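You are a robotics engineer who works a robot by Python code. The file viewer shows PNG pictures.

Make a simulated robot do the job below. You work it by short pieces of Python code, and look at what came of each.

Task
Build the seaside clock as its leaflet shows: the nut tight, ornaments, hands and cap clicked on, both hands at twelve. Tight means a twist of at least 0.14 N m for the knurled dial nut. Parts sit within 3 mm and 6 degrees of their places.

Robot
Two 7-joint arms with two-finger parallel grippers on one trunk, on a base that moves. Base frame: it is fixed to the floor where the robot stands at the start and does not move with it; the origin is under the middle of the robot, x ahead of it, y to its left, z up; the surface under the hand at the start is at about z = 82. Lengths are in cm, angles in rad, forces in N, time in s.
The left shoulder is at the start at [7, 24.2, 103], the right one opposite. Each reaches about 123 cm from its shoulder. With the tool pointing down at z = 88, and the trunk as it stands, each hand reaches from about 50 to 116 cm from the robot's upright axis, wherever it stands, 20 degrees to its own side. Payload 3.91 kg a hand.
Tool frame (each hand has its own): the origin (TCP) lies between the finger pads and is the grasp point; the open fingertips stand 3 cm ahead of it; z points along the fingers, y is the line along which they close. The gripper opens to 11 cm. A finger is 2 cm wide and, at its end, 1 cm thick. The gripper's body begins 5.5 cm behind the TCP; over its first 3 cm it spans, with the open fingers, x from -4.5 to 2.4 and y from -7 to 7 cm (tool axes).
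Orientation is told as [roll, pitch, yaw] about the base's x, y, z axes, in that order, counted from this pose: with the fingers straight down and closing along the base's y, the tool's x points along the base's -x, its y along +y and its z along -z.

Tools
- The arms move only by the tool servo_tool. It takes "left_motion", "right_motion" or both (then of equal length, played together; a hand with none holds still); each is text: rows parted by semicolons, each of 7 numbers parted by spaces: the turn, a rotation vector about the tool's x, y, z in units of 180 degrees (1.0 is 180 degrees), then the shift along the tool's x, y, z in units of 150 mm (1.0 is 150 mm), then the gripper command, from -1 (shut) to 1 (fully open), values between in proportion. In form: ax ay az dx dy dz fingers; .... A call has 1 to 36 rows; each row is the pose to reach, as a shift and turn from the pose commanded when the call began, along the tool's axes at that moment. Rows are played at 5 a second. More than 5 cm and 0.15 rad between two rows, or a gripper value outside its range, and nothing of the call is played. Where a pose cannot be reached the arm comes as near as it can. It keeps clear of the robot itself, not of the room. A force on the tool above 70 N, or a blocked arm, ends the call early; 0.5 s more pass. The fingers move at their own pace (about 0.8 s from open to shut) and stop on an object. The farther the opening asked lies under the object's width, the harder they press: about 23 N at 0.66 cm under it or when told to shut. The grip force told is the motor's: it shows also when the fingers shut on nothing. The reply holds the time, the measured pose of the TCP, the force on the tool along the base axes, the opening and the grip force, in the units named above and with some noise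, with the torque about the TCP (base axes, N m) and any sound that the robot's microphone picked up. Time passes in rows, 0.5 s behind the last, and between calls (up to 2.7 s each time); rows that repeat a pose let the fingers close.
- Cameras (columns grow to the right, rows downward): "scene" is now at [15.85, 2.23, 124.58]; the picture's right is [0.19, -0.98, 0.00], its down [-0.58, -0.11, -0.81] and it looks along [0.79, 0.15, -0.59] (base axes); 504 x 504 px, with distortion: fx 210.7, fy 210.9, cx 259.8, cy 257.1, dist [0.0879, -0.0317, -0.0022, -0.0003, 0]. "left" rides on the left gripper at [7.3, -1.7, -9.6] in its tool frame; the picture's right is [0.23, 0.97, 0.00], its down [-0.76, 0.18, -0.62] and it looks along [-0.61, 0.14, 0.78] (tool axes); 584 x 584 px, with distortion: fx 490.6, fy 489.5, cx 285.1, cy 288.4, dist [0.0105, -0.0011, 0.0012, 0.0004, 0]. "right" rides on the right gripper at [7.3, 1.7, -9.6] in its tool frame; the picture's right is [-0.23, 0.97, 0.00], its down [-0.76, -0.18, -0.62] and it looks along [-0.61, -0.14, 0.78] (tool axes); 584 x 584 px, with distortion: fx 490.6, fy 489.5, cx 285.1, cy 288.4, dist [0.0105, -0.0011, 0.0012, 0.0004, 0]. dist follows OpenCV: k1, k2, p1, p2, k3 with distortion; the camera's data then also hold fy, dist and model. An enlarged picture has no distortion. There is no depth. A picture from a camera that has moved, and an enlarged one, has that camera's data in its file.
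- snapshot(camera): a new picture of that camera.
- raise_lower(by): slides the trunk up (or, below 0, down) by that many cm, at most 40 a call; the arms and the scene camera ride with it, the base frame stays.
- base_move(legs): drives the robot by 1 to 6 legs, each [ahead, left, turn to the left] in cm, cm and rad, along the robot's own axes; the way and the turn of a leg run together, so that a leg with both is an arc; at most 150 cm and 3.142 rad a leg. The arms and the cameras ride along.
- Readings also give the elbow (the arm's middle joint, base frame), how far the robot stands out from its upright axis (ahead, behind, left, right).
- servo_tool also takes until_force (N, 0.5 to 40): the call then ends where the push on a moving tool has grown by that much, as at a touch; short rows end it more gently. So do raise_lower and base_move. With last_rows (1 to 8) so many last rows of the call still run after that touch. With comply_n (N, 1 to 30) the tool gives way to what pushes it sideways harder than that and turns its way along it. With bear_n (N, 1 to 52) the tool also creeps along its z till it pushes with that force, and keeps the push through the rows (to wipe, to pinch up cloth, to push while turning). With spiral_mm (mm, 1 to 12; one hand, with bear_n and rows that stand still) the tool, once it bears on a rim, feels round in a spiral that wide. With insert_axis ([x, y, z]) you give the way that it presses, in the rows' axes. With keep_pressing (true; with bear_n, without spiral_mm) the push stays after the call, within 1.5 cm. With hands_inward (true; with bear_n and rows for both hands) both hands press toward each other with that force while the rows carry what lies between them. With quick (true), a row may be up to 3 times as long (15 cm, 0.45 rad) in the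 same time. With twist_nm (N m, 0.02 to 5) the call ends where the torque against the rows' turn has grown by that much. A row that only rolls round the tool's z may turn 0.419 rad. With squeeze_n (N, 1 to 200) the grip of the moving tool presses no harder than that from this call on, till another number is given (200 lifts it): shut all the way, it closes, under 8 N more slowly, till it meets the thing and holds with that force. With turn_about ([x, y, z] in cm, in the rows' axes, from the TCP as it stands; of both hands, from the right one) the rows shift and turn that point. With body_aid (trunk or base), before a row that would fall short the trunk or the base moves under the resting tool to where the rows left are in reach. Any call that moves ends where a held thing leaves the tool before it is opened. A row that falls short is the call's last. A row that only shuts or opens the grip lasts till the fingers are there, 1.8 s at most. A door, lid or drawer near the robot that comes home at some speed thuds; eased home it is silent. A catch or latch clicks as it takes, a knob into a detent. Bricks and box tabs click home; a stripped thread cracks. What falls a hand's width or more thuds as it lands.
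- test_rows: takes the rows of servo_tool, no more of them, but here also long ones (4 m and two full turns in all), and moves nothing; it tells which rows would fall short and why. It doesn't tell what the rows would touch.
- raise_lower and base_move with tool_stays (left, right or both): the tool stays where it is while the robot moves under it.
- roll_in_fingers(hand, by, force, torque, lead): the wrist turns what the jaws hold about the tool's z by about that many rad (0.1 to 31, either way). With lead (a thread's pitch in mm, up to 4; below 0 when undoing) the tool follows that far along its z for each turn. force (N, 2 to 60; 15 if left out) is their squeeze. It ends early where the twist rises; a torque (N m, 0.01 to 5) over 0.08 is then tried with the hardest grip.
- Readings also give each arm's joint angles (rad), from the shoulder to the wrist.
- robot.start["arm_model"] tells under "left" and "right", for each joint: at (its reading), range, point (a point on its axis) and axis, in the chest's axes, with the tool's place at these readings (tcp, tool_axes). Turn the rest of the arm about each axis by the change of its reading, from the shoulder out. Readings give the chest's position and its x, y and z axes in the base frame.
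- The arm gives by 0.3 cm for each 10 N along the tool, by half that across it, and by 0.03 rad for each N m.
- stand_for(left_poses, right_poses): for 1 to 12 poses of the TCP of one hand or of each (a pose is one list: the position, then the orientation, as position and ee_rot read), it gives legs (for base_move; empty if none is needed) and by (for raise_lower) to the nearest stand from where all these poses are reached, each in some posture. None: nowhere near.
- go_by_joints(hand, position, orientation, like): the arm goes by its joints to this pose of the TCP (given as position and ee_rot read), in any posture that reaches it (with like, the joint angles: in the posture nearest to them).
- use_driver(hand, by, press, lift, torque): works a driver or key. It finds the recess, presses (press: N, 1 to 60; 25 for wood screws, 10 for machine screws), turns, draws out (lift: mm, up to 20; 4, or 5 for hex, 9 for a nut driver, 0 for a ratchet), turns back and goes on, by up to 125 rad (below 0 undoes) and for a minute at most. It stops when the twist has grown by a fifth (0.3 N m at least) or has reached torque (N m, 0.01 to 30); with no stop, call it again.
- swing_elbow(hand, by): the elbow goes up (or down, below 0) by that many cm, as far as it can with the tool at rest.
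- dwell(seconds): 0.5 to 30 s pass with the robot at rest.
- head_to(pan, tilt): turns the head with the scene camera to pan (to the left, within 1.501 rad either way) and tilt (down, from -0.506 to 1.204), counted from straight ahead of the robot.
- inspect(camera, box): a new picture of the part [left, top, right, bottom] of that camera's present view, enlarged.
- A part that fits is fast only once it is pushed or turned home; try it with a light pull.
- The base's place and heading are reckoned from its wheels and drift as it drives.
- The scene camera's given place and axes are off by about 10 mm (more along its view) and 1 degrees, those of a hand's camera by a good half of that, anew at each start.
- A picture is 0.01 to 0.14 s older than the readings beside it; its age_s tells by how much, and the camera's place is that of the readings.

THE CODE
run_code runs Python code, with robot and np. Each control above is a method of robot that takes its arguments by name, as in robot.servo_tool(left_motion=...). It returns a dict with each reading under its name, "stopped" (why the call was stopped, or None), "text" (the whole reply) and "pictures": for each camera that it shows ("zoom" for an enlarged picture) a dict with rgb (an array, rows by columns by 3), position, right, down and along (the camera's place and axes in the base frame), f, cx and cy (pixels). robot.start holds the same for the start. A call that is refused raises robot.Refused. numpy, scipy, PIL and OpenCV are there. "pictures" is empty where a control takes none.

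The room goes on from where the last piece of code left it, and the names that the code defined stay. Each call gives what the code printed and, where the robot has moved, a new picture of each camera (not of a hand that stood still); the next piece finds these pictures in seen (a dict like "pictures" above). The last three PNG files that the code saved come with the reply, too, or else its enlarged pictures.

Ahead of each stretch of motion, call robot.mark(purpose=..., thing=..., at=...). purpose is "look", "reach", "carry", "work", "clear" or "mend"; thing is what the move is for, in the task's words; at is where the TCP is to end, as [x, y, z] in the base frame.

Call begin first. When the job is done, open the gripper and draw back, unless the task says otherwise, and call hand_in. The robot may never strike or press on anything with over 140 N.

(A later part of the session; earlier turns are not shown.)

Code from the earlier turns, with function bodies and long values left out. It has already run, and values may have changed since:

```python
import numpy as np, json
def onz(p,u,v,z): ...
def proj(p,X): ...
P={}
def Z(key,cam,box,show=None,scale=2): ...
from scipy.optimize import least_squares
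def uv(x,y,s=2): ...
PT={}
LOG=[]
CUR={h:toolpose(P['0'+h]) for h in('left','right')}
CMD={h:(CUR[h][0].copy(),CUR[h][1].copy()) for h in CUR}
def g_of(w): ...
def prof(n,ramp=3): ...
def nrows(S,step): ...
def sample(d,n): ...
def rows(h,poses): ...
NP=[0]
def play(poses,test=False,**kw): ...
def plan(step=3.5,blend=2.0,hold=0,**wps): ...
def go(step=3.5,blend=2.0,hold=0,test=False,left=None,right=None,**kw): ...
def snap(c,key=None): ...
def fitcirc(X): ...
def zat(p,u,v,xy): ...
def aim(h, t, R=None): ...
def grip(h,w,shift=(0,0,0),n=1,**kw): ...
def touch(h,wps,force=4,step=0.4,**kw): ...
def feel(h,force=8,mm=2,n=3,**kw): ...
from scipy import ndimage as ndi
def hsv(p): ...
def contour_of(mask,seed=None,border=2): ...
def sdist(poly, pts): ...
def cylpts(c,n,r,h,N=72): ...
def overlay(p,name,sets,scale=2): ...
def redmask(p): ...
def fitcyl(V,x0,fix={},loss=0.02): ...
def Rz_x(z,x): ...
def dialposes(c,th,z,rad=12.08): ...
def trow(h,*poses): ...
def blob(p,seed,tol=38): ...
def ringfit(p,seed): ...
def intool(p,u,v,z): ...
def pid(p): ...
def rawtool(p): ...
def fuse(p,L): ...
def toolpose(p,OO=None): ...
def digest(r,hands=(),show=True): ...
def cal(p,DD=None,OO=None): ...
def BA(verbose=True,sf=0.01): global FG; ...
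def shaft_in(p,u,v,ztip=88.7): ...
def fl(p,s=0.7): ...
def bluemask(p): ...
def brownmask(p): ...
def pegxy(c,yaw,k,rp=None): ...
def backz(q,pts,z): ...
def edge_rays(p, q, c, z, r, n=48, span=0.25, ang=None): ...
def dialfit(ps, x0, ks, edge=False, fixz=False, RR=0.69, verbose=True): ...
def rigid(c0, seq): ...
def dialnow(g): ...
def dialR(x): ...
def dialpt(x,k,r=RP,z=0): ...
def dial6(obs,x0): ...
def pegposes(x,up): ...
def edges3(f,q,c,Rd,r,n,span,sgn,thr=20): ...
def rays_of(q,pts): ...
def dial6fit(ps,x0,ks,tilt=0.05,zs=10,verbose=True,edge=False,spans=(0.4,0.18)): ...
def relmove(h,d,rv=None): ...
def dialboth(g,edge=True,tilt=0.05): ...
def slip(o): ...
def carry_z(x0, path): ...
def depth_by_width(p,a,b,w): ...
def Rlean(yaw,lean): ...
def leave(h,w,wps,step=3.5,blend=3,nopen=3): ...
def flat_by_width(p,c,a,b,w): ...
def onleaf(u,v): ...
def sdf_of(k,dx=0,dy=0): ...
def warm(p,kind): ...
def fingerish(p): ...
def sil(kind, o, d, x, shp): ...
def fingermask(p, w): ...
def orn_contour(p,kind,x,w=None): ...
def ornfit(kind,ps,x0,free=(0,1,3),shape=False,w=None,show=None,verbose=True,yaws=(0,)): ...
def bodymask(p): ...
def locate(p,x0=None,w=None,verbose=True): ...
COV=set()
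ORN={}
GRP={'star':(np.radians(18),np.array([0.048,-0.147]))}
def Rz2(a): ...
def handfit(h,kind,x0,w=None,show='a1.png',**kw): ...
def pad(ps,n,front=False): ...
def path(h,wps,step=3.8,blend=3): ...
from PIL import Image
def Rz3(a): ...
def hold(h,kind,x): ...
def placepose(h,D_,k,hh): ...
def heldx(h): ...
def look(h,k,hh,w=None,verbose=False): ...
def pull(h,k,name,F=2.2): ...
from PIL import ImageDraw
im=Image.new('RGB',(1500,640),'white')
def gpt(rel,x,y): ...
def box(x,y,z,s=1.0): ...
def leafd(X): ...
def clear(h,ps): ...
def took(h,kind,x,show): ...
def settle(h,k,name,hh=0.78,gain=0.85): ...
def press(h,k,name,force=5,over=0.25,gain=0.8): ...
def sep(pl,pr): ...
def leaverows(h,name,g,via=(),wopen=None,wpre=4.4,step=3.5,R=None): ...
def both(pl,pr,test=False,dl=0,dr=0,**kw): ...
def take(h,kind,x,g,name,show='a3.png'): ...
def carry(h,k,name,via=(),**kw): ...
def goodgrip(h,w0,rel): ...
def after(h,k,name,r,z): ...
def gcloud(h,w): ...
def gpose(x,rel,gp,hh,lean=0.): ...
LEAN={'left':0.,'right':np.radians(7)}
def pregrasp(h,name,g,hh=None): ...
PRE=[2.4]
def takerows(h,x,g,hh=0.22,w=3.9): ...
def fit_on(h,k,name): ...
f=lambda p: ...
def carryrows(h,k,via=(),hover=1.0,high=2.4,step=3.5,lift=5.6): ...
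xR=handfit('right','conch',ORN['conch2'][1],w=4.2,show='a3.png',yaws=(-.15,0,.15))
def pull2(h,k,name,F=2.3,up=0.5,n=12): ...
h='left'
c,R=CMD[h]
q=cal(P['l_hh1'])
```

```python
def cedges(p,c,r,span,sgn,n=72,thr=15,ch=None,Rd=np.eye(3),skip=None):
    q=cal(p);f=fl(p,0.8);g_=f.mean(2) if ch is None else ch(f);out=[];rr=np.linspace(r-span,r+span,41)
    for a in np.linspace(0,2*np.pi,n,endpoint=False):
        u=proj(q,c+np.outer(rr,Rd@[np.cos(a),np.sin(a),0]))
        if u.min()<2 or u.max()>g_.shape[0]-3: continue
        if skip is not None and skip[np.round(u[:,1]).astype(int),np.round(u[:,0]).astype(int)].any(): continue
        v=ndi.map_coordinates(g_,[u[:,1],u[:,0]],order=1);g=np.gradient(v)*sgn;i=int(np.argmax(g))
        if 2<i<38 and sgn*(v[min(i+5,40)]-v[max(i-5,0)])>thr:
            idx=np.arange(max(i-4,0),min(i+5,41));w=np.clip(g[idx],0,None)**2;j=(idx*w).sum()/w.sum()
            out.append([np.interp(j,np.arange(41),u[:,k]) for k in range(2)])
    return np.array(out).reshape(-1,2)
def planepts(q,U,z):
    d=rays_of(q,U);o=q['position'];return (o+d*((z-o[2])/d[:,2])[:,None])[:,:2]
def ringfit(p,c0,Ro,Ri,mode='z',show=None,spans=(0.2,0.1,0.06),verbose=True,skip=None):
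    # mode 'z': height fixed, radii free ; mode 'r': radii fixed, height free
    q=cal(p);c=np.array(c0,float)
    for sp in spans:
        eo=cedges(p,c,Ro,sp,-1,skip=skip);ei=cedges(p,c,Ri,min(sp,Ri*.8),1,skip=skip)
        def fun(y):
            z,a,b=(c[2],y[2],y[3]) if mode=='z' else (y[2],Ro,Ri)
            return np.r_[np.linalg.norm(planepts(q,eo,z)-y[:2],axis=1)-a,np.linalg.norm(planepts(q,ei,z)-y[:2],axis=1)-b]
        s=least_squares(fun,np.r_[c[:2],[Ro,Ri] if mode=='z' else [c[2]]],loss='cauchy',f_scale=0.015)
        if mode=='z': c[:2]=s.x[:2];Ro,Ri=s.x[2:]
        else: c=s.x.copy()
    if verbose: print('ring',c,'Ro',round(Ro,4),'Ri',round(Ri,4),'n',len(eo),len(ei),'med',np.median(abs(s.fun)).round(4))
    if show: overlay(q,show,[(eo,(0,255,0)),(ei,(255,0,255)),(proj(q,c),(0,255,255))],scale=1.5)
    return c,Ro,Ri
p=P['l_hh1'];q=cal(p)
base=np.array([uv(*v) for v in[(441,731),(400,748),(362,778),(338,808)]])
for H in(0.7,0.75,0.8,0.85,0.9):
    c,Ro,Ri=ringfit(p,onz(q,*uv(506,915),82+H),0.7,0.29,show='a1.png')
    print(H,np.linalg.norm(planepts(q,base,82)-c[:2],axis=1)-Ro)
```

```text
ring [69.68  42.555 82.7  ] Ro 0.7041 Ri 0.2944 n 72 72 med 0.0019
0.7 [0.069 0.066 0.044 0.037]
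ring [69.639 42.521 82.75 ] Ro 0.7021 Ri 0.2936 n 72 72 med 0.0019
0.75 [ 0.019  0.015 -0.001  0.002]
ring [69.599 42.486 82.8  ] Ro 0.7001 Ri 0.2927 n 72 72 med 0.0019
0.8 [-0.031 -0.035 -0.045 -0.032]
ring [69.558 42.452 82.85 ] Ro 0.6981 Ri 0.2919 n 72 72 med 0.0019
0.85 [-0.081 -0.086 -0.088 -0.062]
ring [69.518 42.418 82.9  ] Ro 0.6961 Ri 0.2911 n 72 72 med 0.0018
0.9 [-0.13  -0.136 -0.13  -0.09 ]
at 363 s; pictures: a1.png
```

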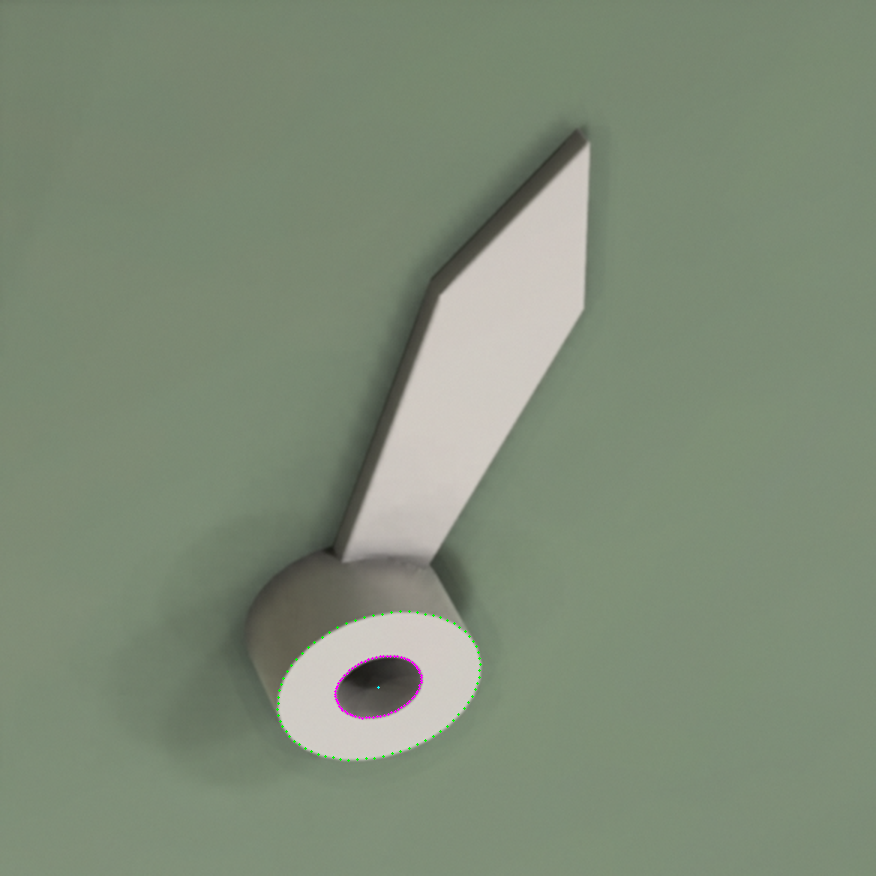

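```python
ORN['hour']=('hand',np.array([69.63,42.52,82,np.radians(0.7)]));GRP['hub']=(0.,np.zeros(2))
pl,aL=leaverows('left','hour','hub',wopen=3.65,wpre=2.8)
xR=handfit('right','conch',xR,w=4.2,show=None)
pr,tR=takerows('right',xR,'conch',w=3.6,hh=0.3)
print(len(pl),len(pr))
pr=pr+pr[-1:]
both(pl,pr,test=True)
robot.mark(purpose='reach',thing='second conch (left hand goes for the hour hand)',at=[float(v) for v in tR])
r=both(pl,pr)
xR=took('right','conch',xR,'a3.png')
ornfit('conch',[P['r%d_o'%NP[0]]],xR,free=(0,1,2,3),w=2.53)
```

```text
left rows 10 leaflet 15.8 yaw 1.4 tips (r,z over dial): [(8.1, 0.3), (8.1, 0.3), (8.1, 1.1), (8.3, 2.5), (10.1, 2.3), (12.7, 1.6), (15.6, 0.9)]
conch [ 74.925 -26.231  82.   ] yaw -21.5 shape [0.09 0.85 0.9 ] med 0.0148 n 528
right take conch shift [ 0.02 -0.29 -0.95] turn -0.2
10 4
sep [41.7 41.8 41.8 42.1 44.  46.4 49.  51.2 51.5 51.5]
every row is in reach
#111 t=365.9 stopped=None
   left tcp [69.927 42.429 86.031] [ 0.005 -0.003  0.012] | cmd [69.819 42.08  86.175] F [0.5, -0.2, -0.5] T [0.0, -0.02, 0.02] w 2.85 gf 0.0 
      q [1.426, 1.199, -1.347, 1.951, 1.541, -1.667, 0.756]
   right tcp [ 75.08  -25.984  85.189] [-0.002  0.001 -1.281] | cmd [ 75.112 -26.477  85.384] F [-0.3, 0.5, -0.1] T [0.0, -0.03, 0.01] w 2.54 gf 23.3 
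      q [1.553, 0.92, -1.518, 1.885, -1.571, 1.607, -0.895]
conch [ 74.967 -26.13   82.   ] yaw -20.2 shape [0.09 0.85 0.9 ] med 0.0127 n 352
right holds conch [-0.109 -0.143  3.189] 53.2
conch [ 74.969 -26.168  81.925] yaw -20.7 shape [0.09 0.85 0.9 ] med 0.0138 n 344
at 366 s; pictures: scene, right, left, a3.png
```

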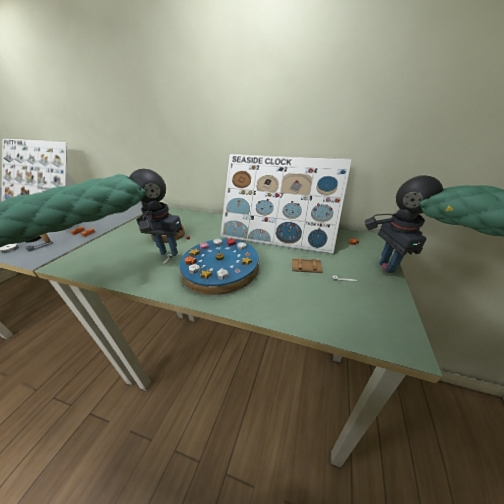

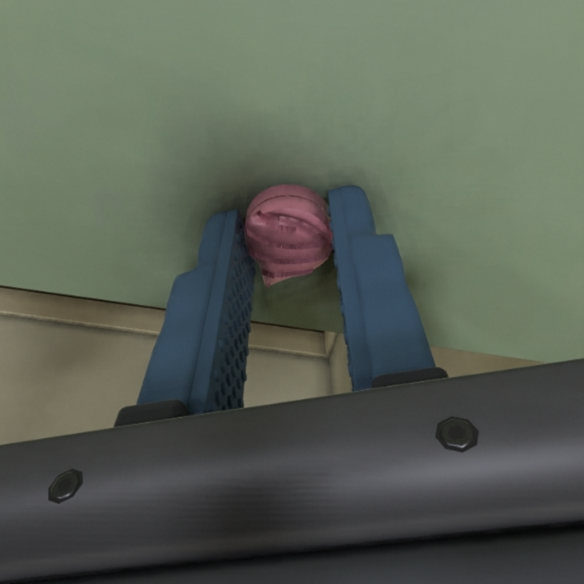

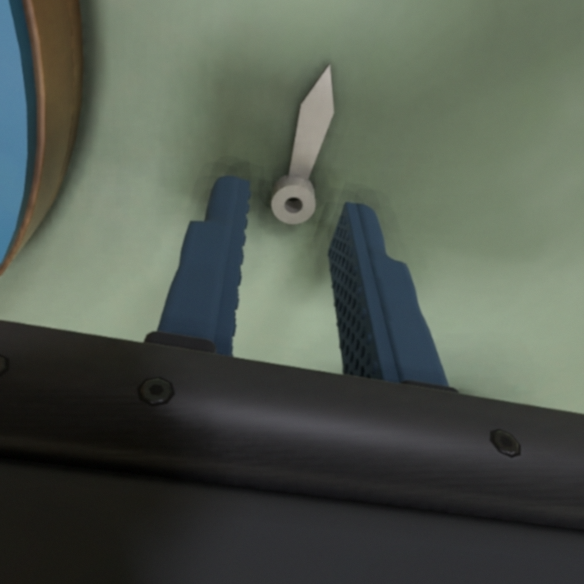

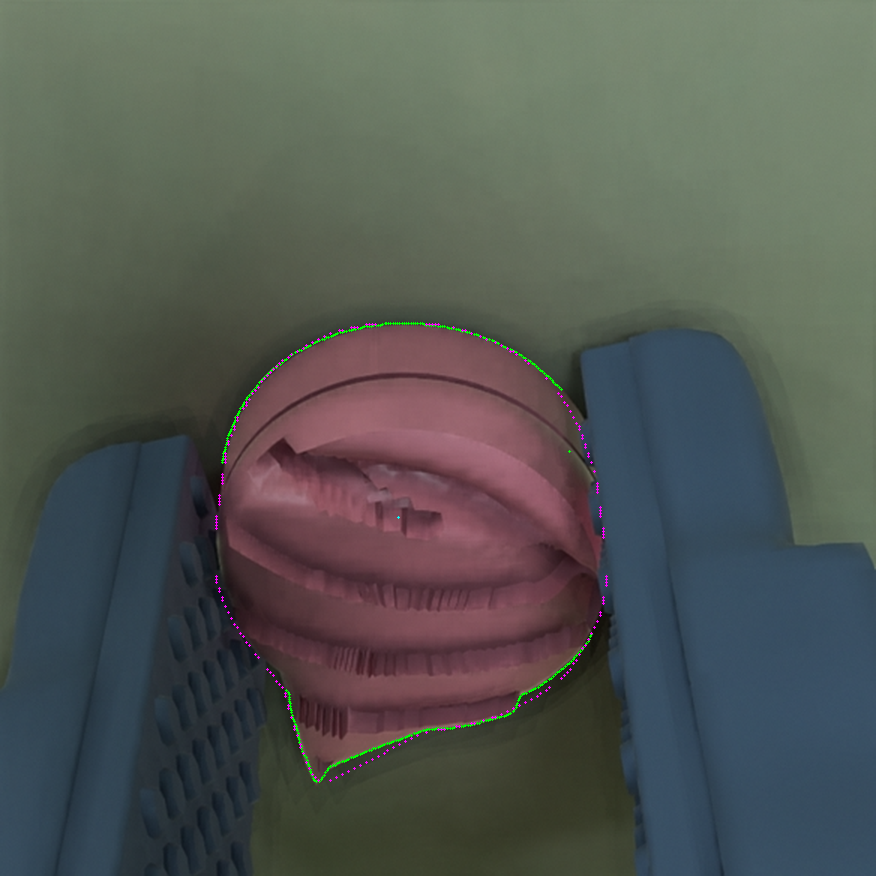

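```python
xR[3]-=np.radians(0.8);hold('right','conch',xR)
def after(h,k,name,r,z):
    if 'snap' in r['text'] and 'pop' not in r['text'].split('snap')[-1] and z<0.15:
        if r[h+'_ft_force'][2]>-0.8: r=pull(h,k,name,F=1.0)
        if 'pop' not in r['text']: COV.add(k);return True
    return False
carry('right',4,'second conch')
x=handfit('right','conch',heldx('right'),w=2.53,show='a1.png');print(x-heldx('right'))
if np.linalg.norm((x-heldx('right'))[:2])<0.05: print(fit_on('right',4,'conch on peg 4'))
```

```text
right holds conch [-0.109 -0.143  3.189] 52.4
right rows 18 leaflet 8.8 yaw -58.7 load (r,z over dial): [(14.2, 2.9), (11.3, 2.9), (9.1, 3.0), (8.6, 1.8), (8.6, 1.0)]
every row is in reach
#112 t=370.4 stopped=None
   right tcp [62.072 17.126 89.592] [ 0.003 -0.001 -1.029] | cmd [62.073 16.67  89.854] F [-0.2, 0.6, 0.5] T [-0.02, 0.04, -0.01] w 2.54 gf 23.1 
      q [1.618, 0.237, -1.501, 1.866, -1.517, 1.63, -0.48]
dial [67.217 23.889 85.496] yaw -6.06 tilt [-0.002 -0.002] med 0.0046 num 188 [(2, 48), (None, 38)]
right peg 4 lateral err [ 0.146 -0.012] base above dial 0.904 rot err [-0.16  0.21  0.53] dial [67.217 23.889 85.496] -6.06
conch [62.017 16.963 86.403] yaw -5.6 shape [0.09 0.85 0.9 ] med 0.0113 n 347
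[0.    0.002 0.    0.018]
right peg 4 lateral err [ 0.147 -0.012] base above dial 0.904 rot err [-0.16  0.21  0.53] dial [67.217 23.889 85.496] -6.06
right peg 4 lateral err [ 0.147 -0.012] base above dial 0.904 rot err [-0.16  0.21  0.53] dial [67.217 23.889 85.496] -6.06
#113 t=371.0 stopped=None
   right tcp [62.17  16.949 89.489] [ 0.004 -0.001 -1.028] | cmd [62.198 16.66  89.729] F [-0.1, 0.8, 0.4] T [0.04, -0.03, -0.02] w 2.54 gf 23.2 
      q [1.616, 0.237, -1.501, 1.864, -1.517, 1.628, -0.483]
right peg 4 lateral err [-0.011  0.098] base above dial 0.832 rot err [-0.18  0.22  0.54] dial [67.15  23.83  85.468] -6.0
#114 t=373.3 stopped=stopped in row 8 (right hand): the force on the tool changed by as much as was asked; the 
    heard: snap
   right tcp [62.153 17.026 88.665] [ 0.     0.002 -1.029] | cmd [62.189 16.738 88.647] F [-0.8, 0.9, 1.1] T [-0.04, 0.1, -0.01] w 2.54 gf 22.5 
      q [1.607, 0.237, -1.508, 1.864, -1.524, 1.623, -0.483]
right peg 4 lateral err [ 0.018 -0.013] base above dial 0.039 rot err [-0.19  0.05  0.47] dial [67.166 23.79  85.433] -6.08
#115 t=373.9 stopped=None
   right tcp [62.173 16.997 88.666] [ 0.001  0.001 -1.028] | cmd [62.18  16.737 88.981] F [-0.8, 1.4, -1.8] T [-0.01, 0.11, 0.0] w 2.54 gf 23.1 
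      q [1.609, 0.237, -1.508, 1.864, -1.524, 1.623, -0.483]
right peg 4 lateral err [ 0.02  -0.015] base above dial 0.04 rot err [-0.17  0.08  0.51] dial [67.18  23.765 85.433] -6.02
True
at 374 s; pictures: scene, right, a1.png
```

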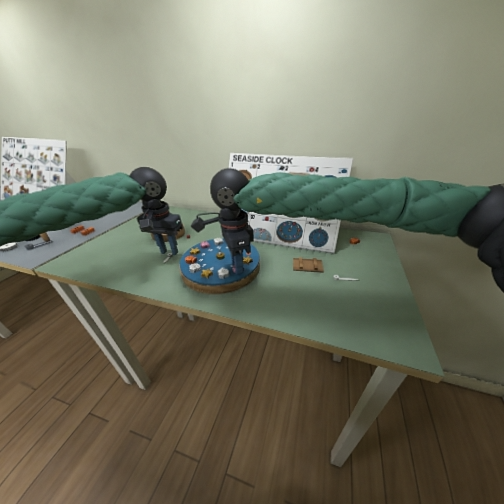

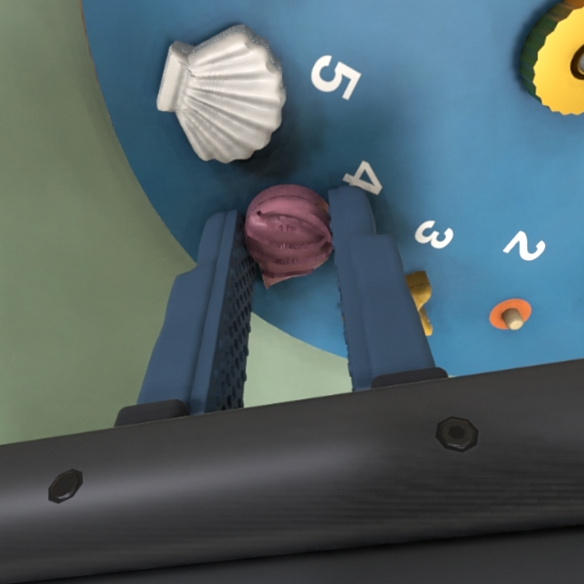

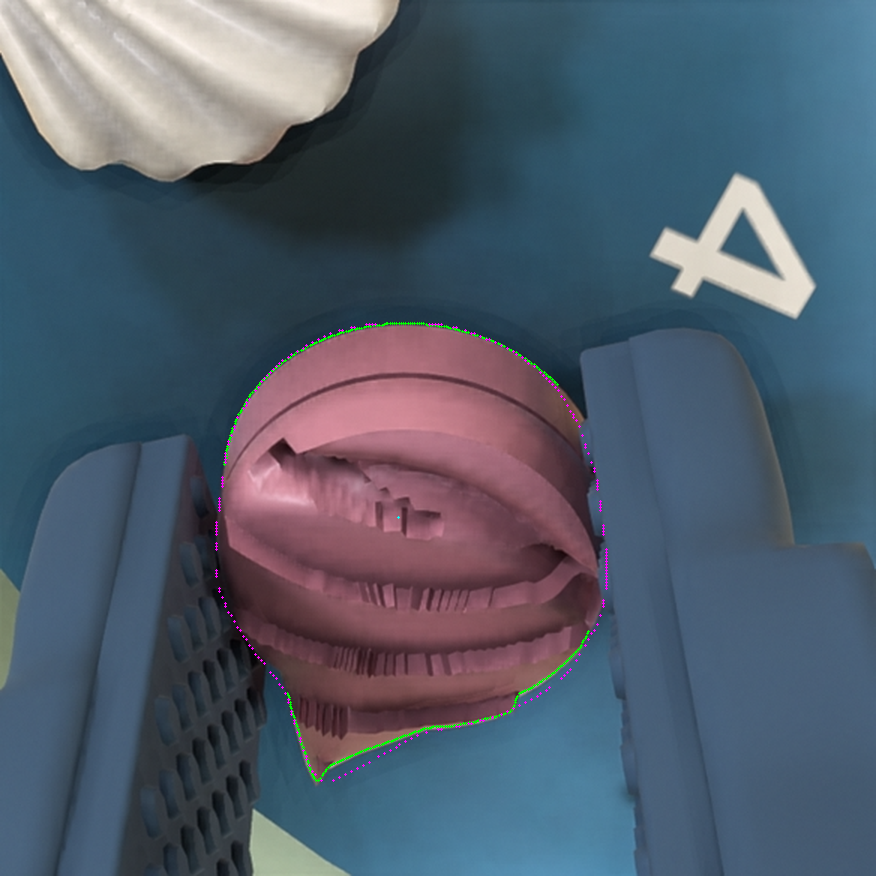

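```python
xf=ornfit('fish',[P['77right']],ORN['fish2'][1],show='a1.png',yaws=(-.15,0,.15))
ORN['fish2']=('fish',xf)
for lean in(12,15,18):
    t,R=gpose(xf,*GRP['fish'],0.15,np.radians(lean));G=gcloud('right',3.9);d=leafd(t+G@R.T);print(lean,d.min().round(2),G[d.argmin()])
LEAN['right']=np.radians(15);PRE[0]=1.7
ORN['fish2p']=('fish',xf+[-0.4,-0.5,0,0])
pr,aR=leaverows('right','fish2p','fish',via=[(70,-8),(79,-20,-0.5)],wpre=4.6,wopen=3.3);print(clear('right',pr))
rr=play({'right':pr},test=True)
```

```text
fish [ 88.928 -18.973  82.   ] yaw 19.0 shape [0.112 0.986 0.752] med 0.0378 n 129
12 0.43 [-2.4  6.5 -5.5]
15 0.62 [-2.4  6.5 -5.5]
18 0.82 [-2.4  6.5 -5.5]
right rows 21 leaflet 1.4 yaw 19.2 tips (r,z over dial): [(8.7, 0.5), (8.7, 0.5), (8.7, 1.3), (8.9, 2.8), (10.9, 3.1), (13.7, 3.1), (16.7, 3.1)]
[18.  18.  18.4 19.  18.2 17.  15.9 14.8 13.7 12.7 11.6 10.3  8.6  6.7
  5.4  5.2  4.7  3.7  1.8  1.4  1.4]
every row is in reach
at 374 s; pictures: scene, a1.png
```

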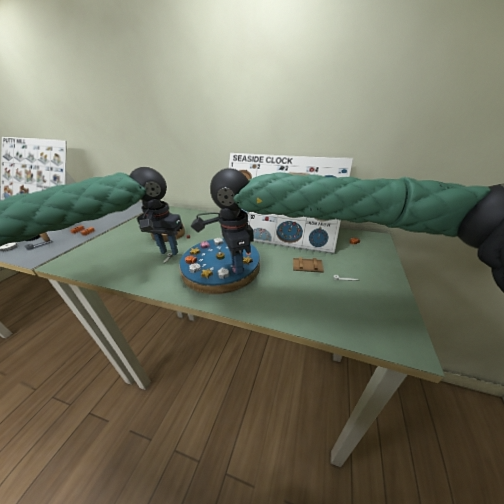

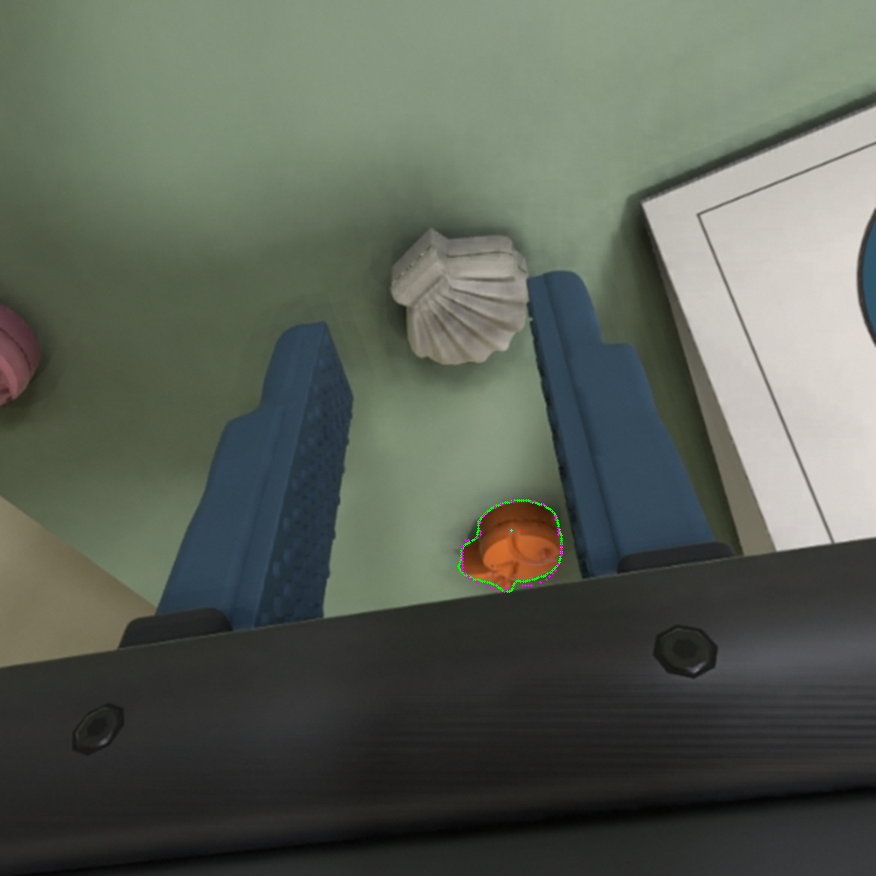

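```python
def wire(x,y,z,n=14):
    L=[]
    for a in x:
        for b in y: L+=[[a,b,c] for c in np.linspace(*z,n)]
    for a in x:
        for c in z: L+=[[a,b,c] for b in np.linspace(*y,2*n)]
    for b in y:
        for c in z: L+=[[a,b,c] for a in np.linspace(*x,n)]
    return np.array(L)
def showbody(p,h,name,pose=None,scale=2):
    q=cal(p);t,R=pose or CUR[h]
    overlay(q,name,[(proj(q,wire((-2.4,2.4),(-6.5,6.5),(-12,-5.5))@R.T+t),(255,0,255)),(proj(q,wire((-4.5,-2.4),(-3.5,3.5),(-12,-5.5))@R.T+t),(0,255,0)),(proj(q,np.array([[a,b*LOG[-1][h+'_grip_width']/2,3] for a in(-1,1) for b in(-1,1)])@R.T+t),(255,255,0))],scale=scale)
p=Z('sb1','scene',[185,175,285,275]);showbody(p,'right','a1.png')
p=Z('sb2','scene',[115,170,215,270]);showbody(p,'left','a2.png')
p=P['89scene'];q=cal(p);t,R=toolpose(P['89right'])
im=Image.fromarray(p['rgb']).crop((212,200,312,300)).resize((1000,1000),Image.LANCZOS);d=ImageDraw.Draw(im)
for W_,col in((wire((-2.4,2.4),(-6.5,6.5),(-12,-5.5)),(255,0,255)),(wire((-4.5,-2.4),(-3.5,3.5),(-12,-5.5)),(0,255,0))):
    for u,v in (proj(q,W_@R.T+t)+.5-[212,200])*10: d.ellipse([u-1,v-1,u+1,v+1],fill=col)
im.save('a3.png')
```

```text
Traceback (most recent call last):
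  File "code142", line 16, in <module>
    p=P['89scene'];q=cal(p);t,R=toolpose(P['89right'])
      ~^^^^^^^^^^^
KeyError: '89scene'
at 374 s; pictures: a1.png, a2.png
```

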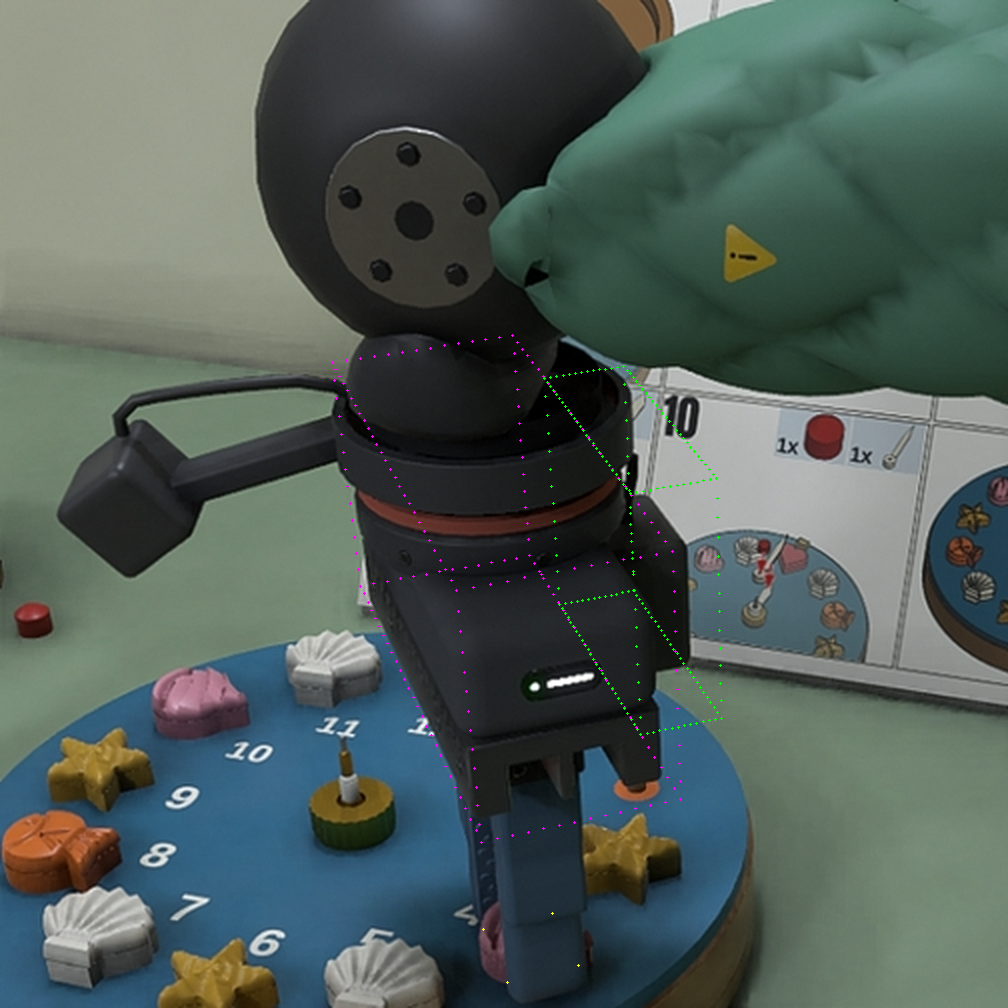

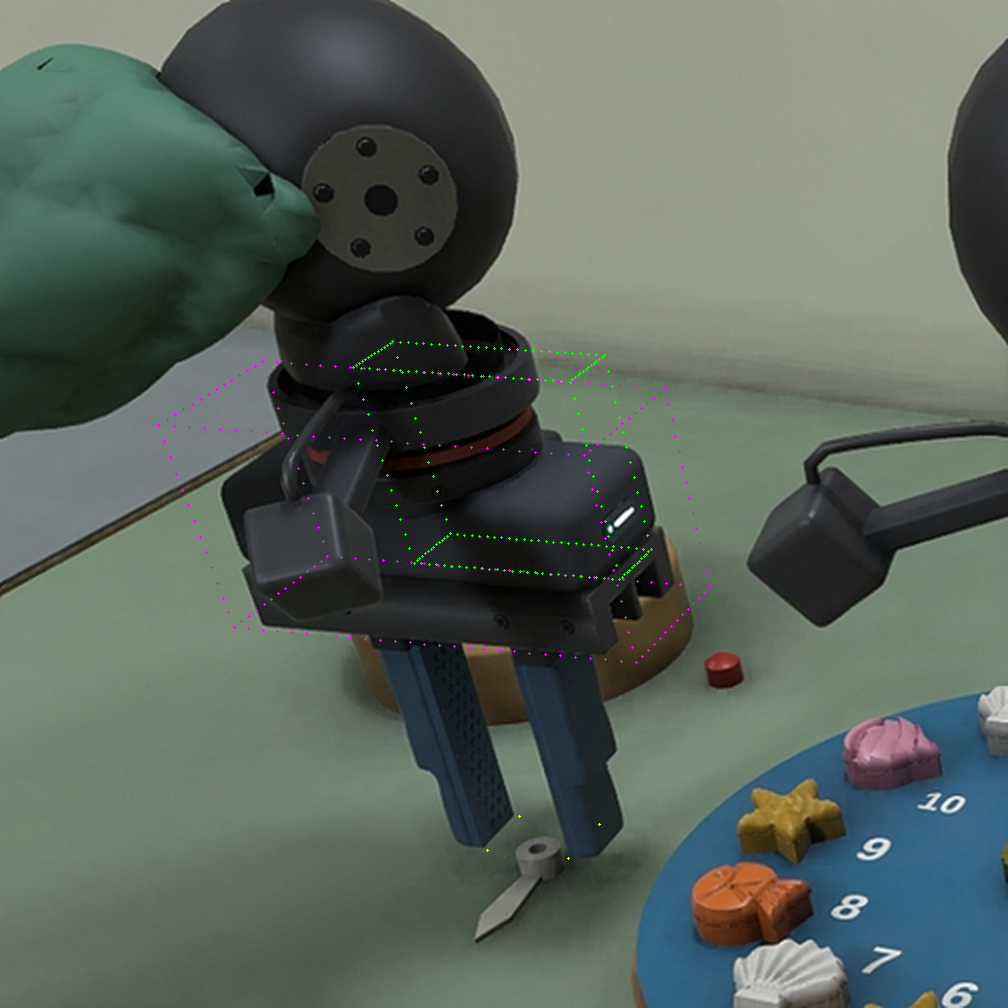

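```python
LEAN['right']=np.radians(13);ORN['fish2p']=('fish',xf+[-0.4,-0.5,0,np.radians(2)])
pr,aR=leaverows('right','fish2p','fish',via=[(70,-8),(79,-20,-0.5)],wpre=4.6,wopen=3.3);print(clear('right',pr))
rr=play({'right':pr},test=True);assert 'every row' in rr['text']
robot.mark(purpose='reach',thing='second fish',at=[float(v) for v in aR])
r=play({'right':pr})
xR=handfit('right','fish',xf,w=4.6,show='a3.png',yaws=(-.15,0,.15))
p=Z('sb3','scene',[310,170,410,270]);showbody(p,'right','a1.png')
```

```text
right rows 21 leaflet 1.4 yaw 21.2 tips (r,z over dial): [(8.7, 0.5), (8.7, 0.5), (8.7, 1.3), (8.9, 2.8), (10.9, 3.1), (13.7, 3.1), (16.7, 3.1)]
[18.  18.  18.4 19.  18.2 17.  15.9 14.8 13.7 12.7 11.7 10.4  8.6  6.8
  5.4  5.3  4.7  3.6  1.8  1.4  1.4]
every row is in reach
#116 t=379.2 stopped=None
   right tcp [ 87.839 -19.456  86.892] [ 0.002 -0.226  0.371] | cmd [ 87.949 -19.926  87.163] F [0.2, -0.5, 0.6] T [-0.07, 0.03, 0.03] w 4.49 gf 0.0 
      q [1.548, 0.744, -1.484, 1.653, -1.702, 1.442, -2.602]
fish [ 89.001 -19.03   82.   ] yaw 25.1 shape [0.112 0.986 0.752] med 0.0156 n 566
at 379 s; pictures: scene, right, a3.png, a1.png
```

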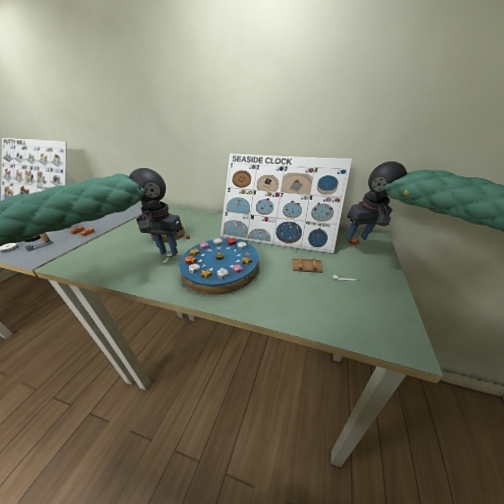

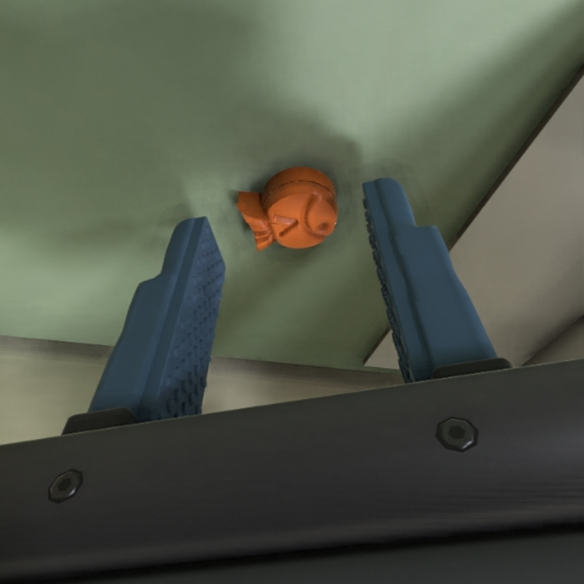

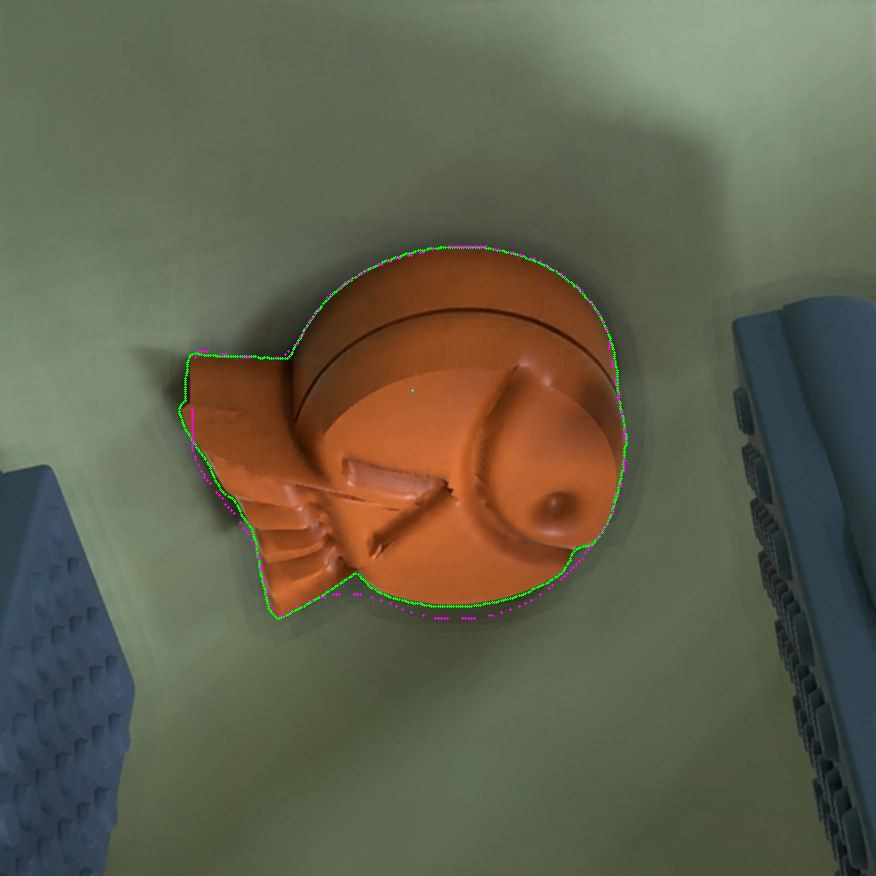

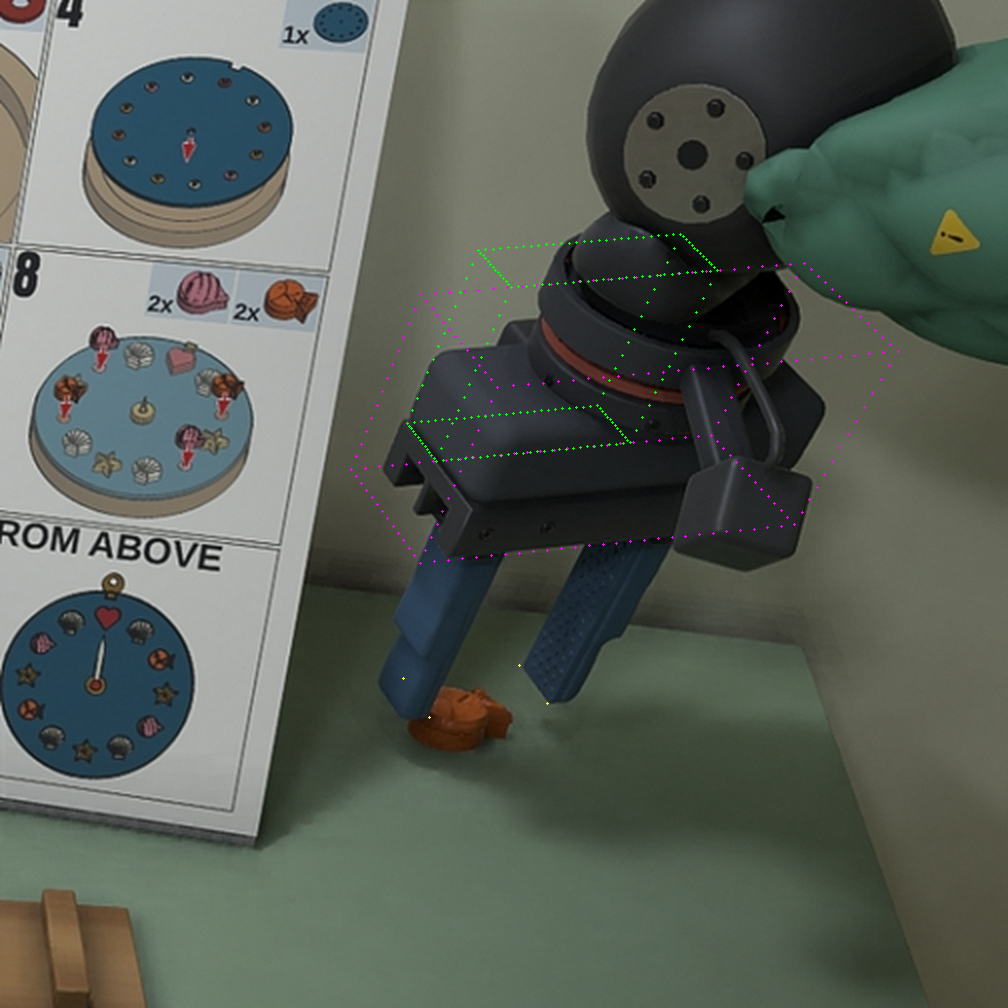

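```python
ps,t=takerows('right',xR,'fish',hh=0.16,w=4.0);off=CMD['right'][0]-CUR['right'][0]
print(clear('right',[(p[0]-off,p[1],p[2]) for p in ps]))
robot.mark(purpose='reach',thing='second fish',at=[float(v) for v in t])
play({'right':ps+ps[-1:]});xR=took('right','fish',xR,'a3.png')
for k_ in(116,117): ornfit('fish',[P['r%d_o'%k_]],xR,free=(0,1,2,3),w=2.95 if k_==117 else 4.5)
ps,t=carryrows('right',2,via=[(80,-19.5),(73,-6)]);print(clear('right',ps),sep([(CMD['left'][0],CMD['left'][1],3.)]*len(ps),ps).min())
rr=play({'right':ps},test=True)
```

```text
right take fish shift [ 0.59  0.19 -1.58] turn 3.8
[0.9 0.9 0.8 0.8 0.8 0.8 0.8 0.8 0.8]
#117 t=381.4 stopped=None
   right tcp [ 88.456 -19.29   85.529] [-0.002 -0.228  0.436] | cmd [ 88.54  -19.735  85.579] F [0.1, 1.0, 0.4] T [0.03, 0.01, 0.03] w 2.92 gf 23.0 
      q [1.532, 0.737, -1.487, 1.635, -1.707, 1.421, -2.674]
fish [ 89.126 -19.049  82.   ] yaw 25.7 shape [0.112 0.986 0.752] med 0.0138 n 378
right holds fish [ 0.108 -0.058  3.598] 0.8
fish [ 89.16  -18.976  81.777] yaw 26.2 shape [0.112 0.986 0.752] med 0.019 n 566
fish [ 89.385 -18.969  81.669] yaw 27.2 shape [0.112 0.986 0.752] med 0.013 n 382
right rows 18 leaflet 1.3 yaw -7.1 load (r,z over dial): [(15.7, 2.8), (12.4, 2.9), (9.3, 3.0), (8.6, 1.8), (8.6, 1.0)]
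[ 1.3  1.3  2.3  3.6  5.1  4.7  4.8  5.5  6.8  8.3  9.2 10.1 11.  11.9
 12.8 13.7 13.3 12.9] 12.9
every row is in reach
at 381 s; pictures: scene, right, a3.png
```

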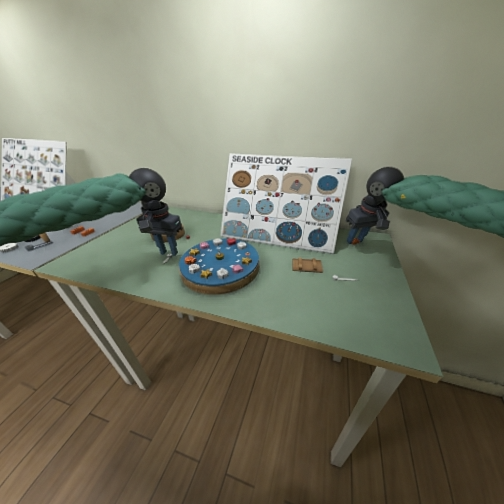

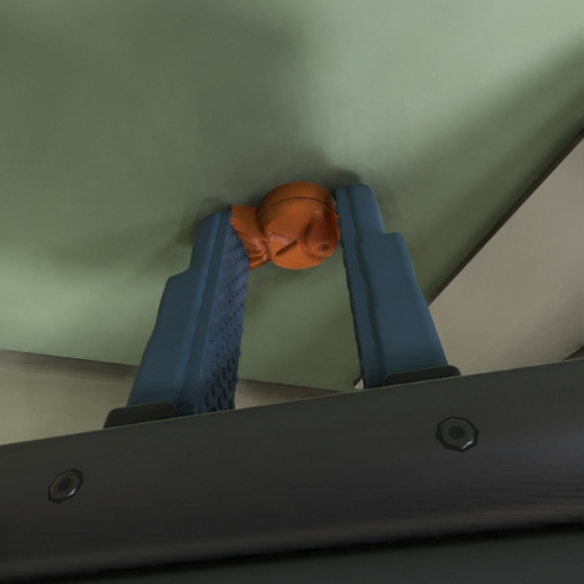

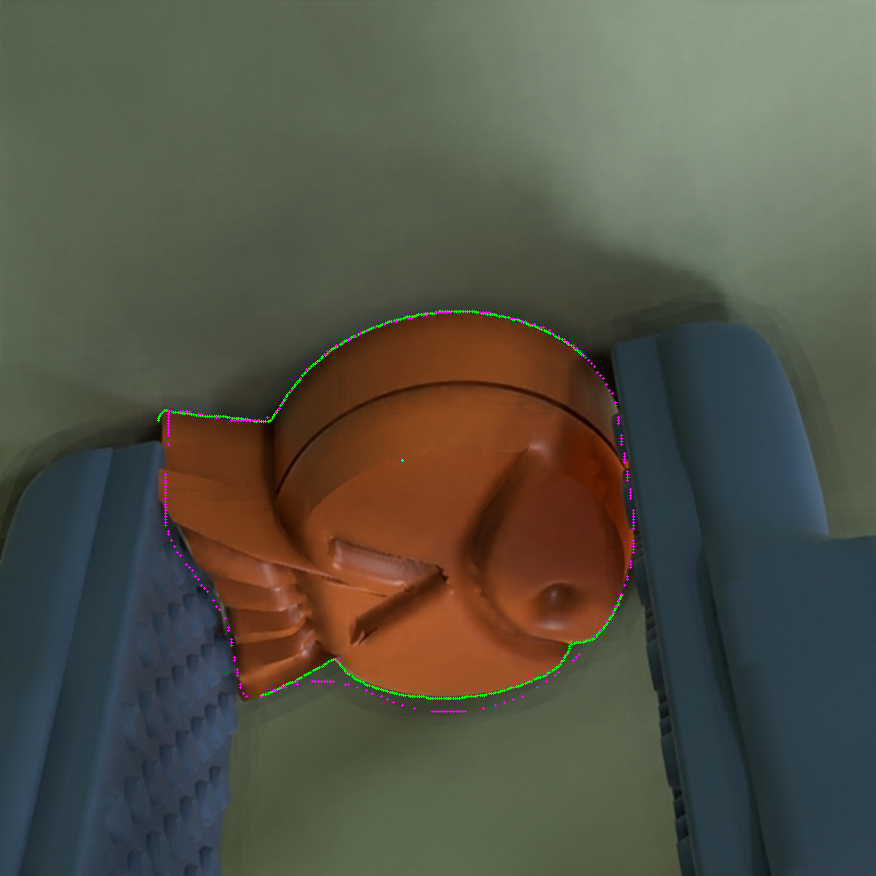

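```python
robot.mark(purpose='carry',thing='second fish',at=[float(v) for v in t])
play({'right':ps});look('right',2,1.0,verbose=True)
x=handfit('right','fish',heldx('right'),w=2.92,show='a1.png');print(x-heldx('right'))
```

```text
#118 t=385.3 stopped=None
   right tcp [69.958 16.192 89.874] [ 0.    -0.231 -0.119] | cmd [69.905 15.756 90.049] F [-0.1, -1.4, 0.0] T [-0.02, -0.01, 0.01] w 2.92 gf 23.0 
      q [1.635, 0.243, -1.524, 1.799, -1.735, 1.637, -1.473]
dial [67.257 23.961 85.498] yaw -5.98 tilt [-0.001  0.   ] med 0.0051 num 201 [(2, 21), (None, 47)]
right peg 2 lateral err [0.103 0.064] base above dial 0.842 rot err [-0.13  0.14  0.05] dial [67.257 23.961 85.498] -5.98
fish [70.654 16.036 86.346] yaw -6.0 shape [0.112 0.986 0.752] med 0.0206 n 382
[-0.009 -0.013  0.    -0.   ]
at 385 s; pictures: scene, right, a1.png
```

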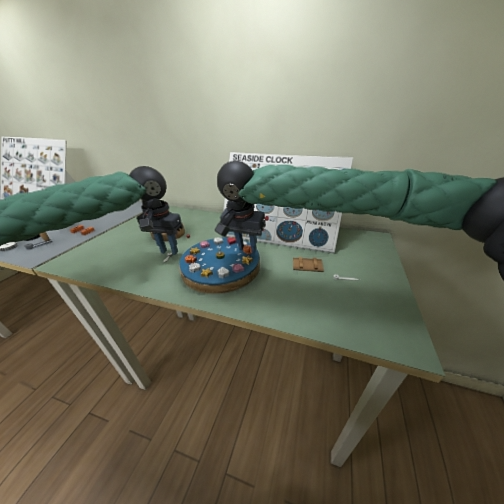

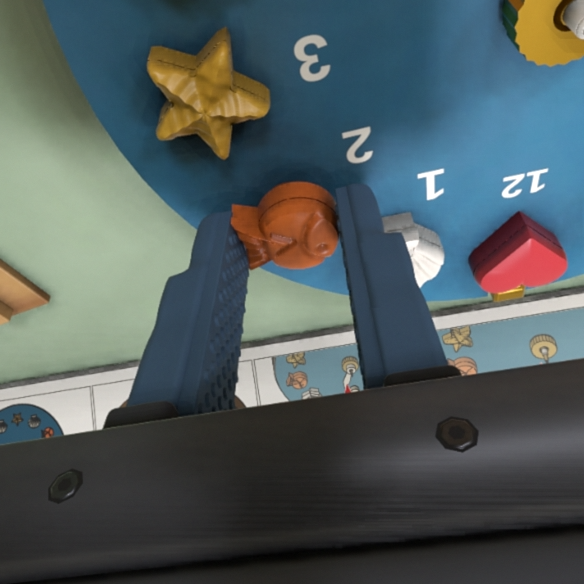

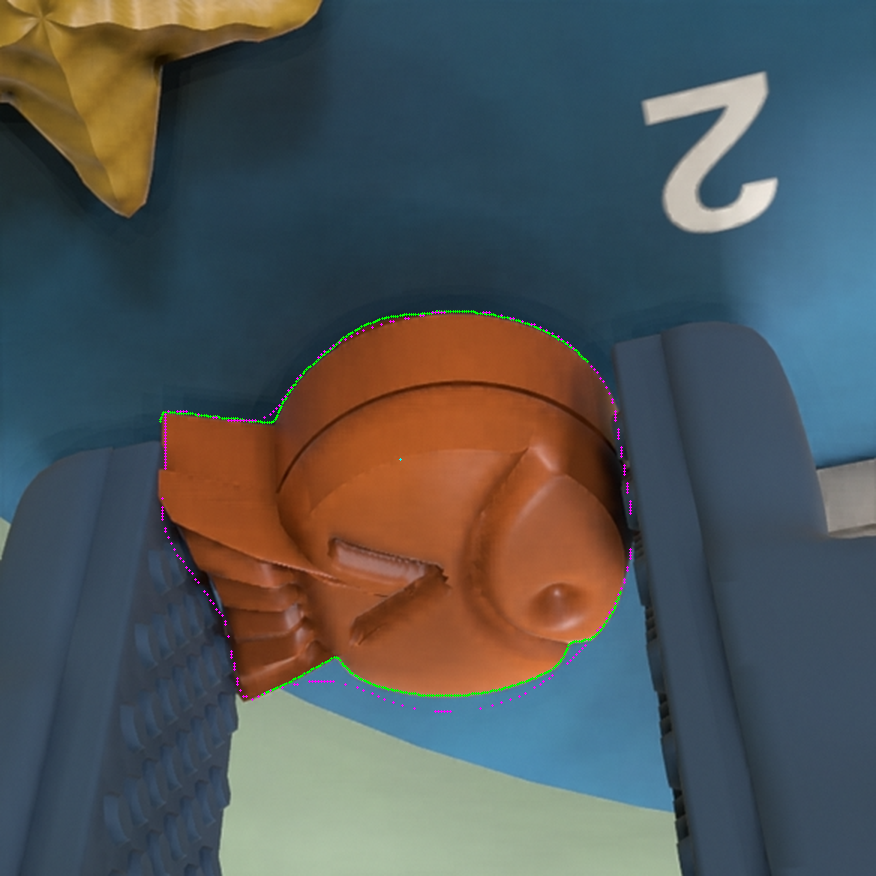

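```python
print(fit_on('right',2,'fish on peg 2'))
```

```text
right peg 2 lateral err [0.103 0.064] base above dial 0.842 rot err [-0.13  0.14  0.05] dial [67.257 23.961 85.498] -5.98
right peg 2 lateral err [0.103 0.064] base above dial 0.842 rot err [-0.13  0.14  0.05] dial [67.257 23.961 85.498] -5.98
#119 t=385.7 stopped=None
   right tcp [69.849 16.179 89.813] [ 0.    -0.231 -0.12 ] | cmd [69.993 15.811 89.987] F [-0.8, -0.9, 0.2] T [0.02, -0.02, -0.02] w 2.92 gf 22.9 
      q [1.634, 0.241, -1.524, 1.798, -1.735, 1.637, -1.475]
right peg 2 lateral err [ 0.113 -0.066] base above dial 0.808 rot err [-0.12  0.14 -0.  ] dial [67.177 23.826 85.473] -6.1
#120 t=387.9 stopped=stopped in row 8 (right hand): the force on the tool changed by as much as was asked; the 
    heard: snap
   right tcp [69.927 16.11  88.944] [ 0.002 -0.231 -0.12 ] | cmd [70.083 15.758 88.929] F [-0.8, 0.5, 2.5] T [0.01, 0.02, 0.01] w 2.92 gf 23.0 
      q [1.625, 0.243, -1.531, 1.798, -1.745, 1.628, -1.475]
right peg 2 lateral err [0.019 0.01 ] base above dial -0.048 rot err [-0.22  0.11  0.06] dial [67.145 23.827 85.459] -5.97
#121 t=388.6 stopped=None
    heard: pop
   right tcp [70.054 16.129 88.997] [-0.    -0.23  -0.129] | cmd [70.071 15.741 89.244] F [-0.1, -0.5, 1.6] T [-0.02, 0.01, 0.02] w 2.92 gf 22.8 
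      q [1.627, 0.241, -1.531, 1.796, -1.742, 1.632, -1.468]
right peg 2 lateral err [-0.008  0.018] base above dial 0.052 rot err [-0.08  0.05  0.6 ] dial [67.243 23.854 85.414] -5.96
False
at 389 s; pictures: scene, right
```

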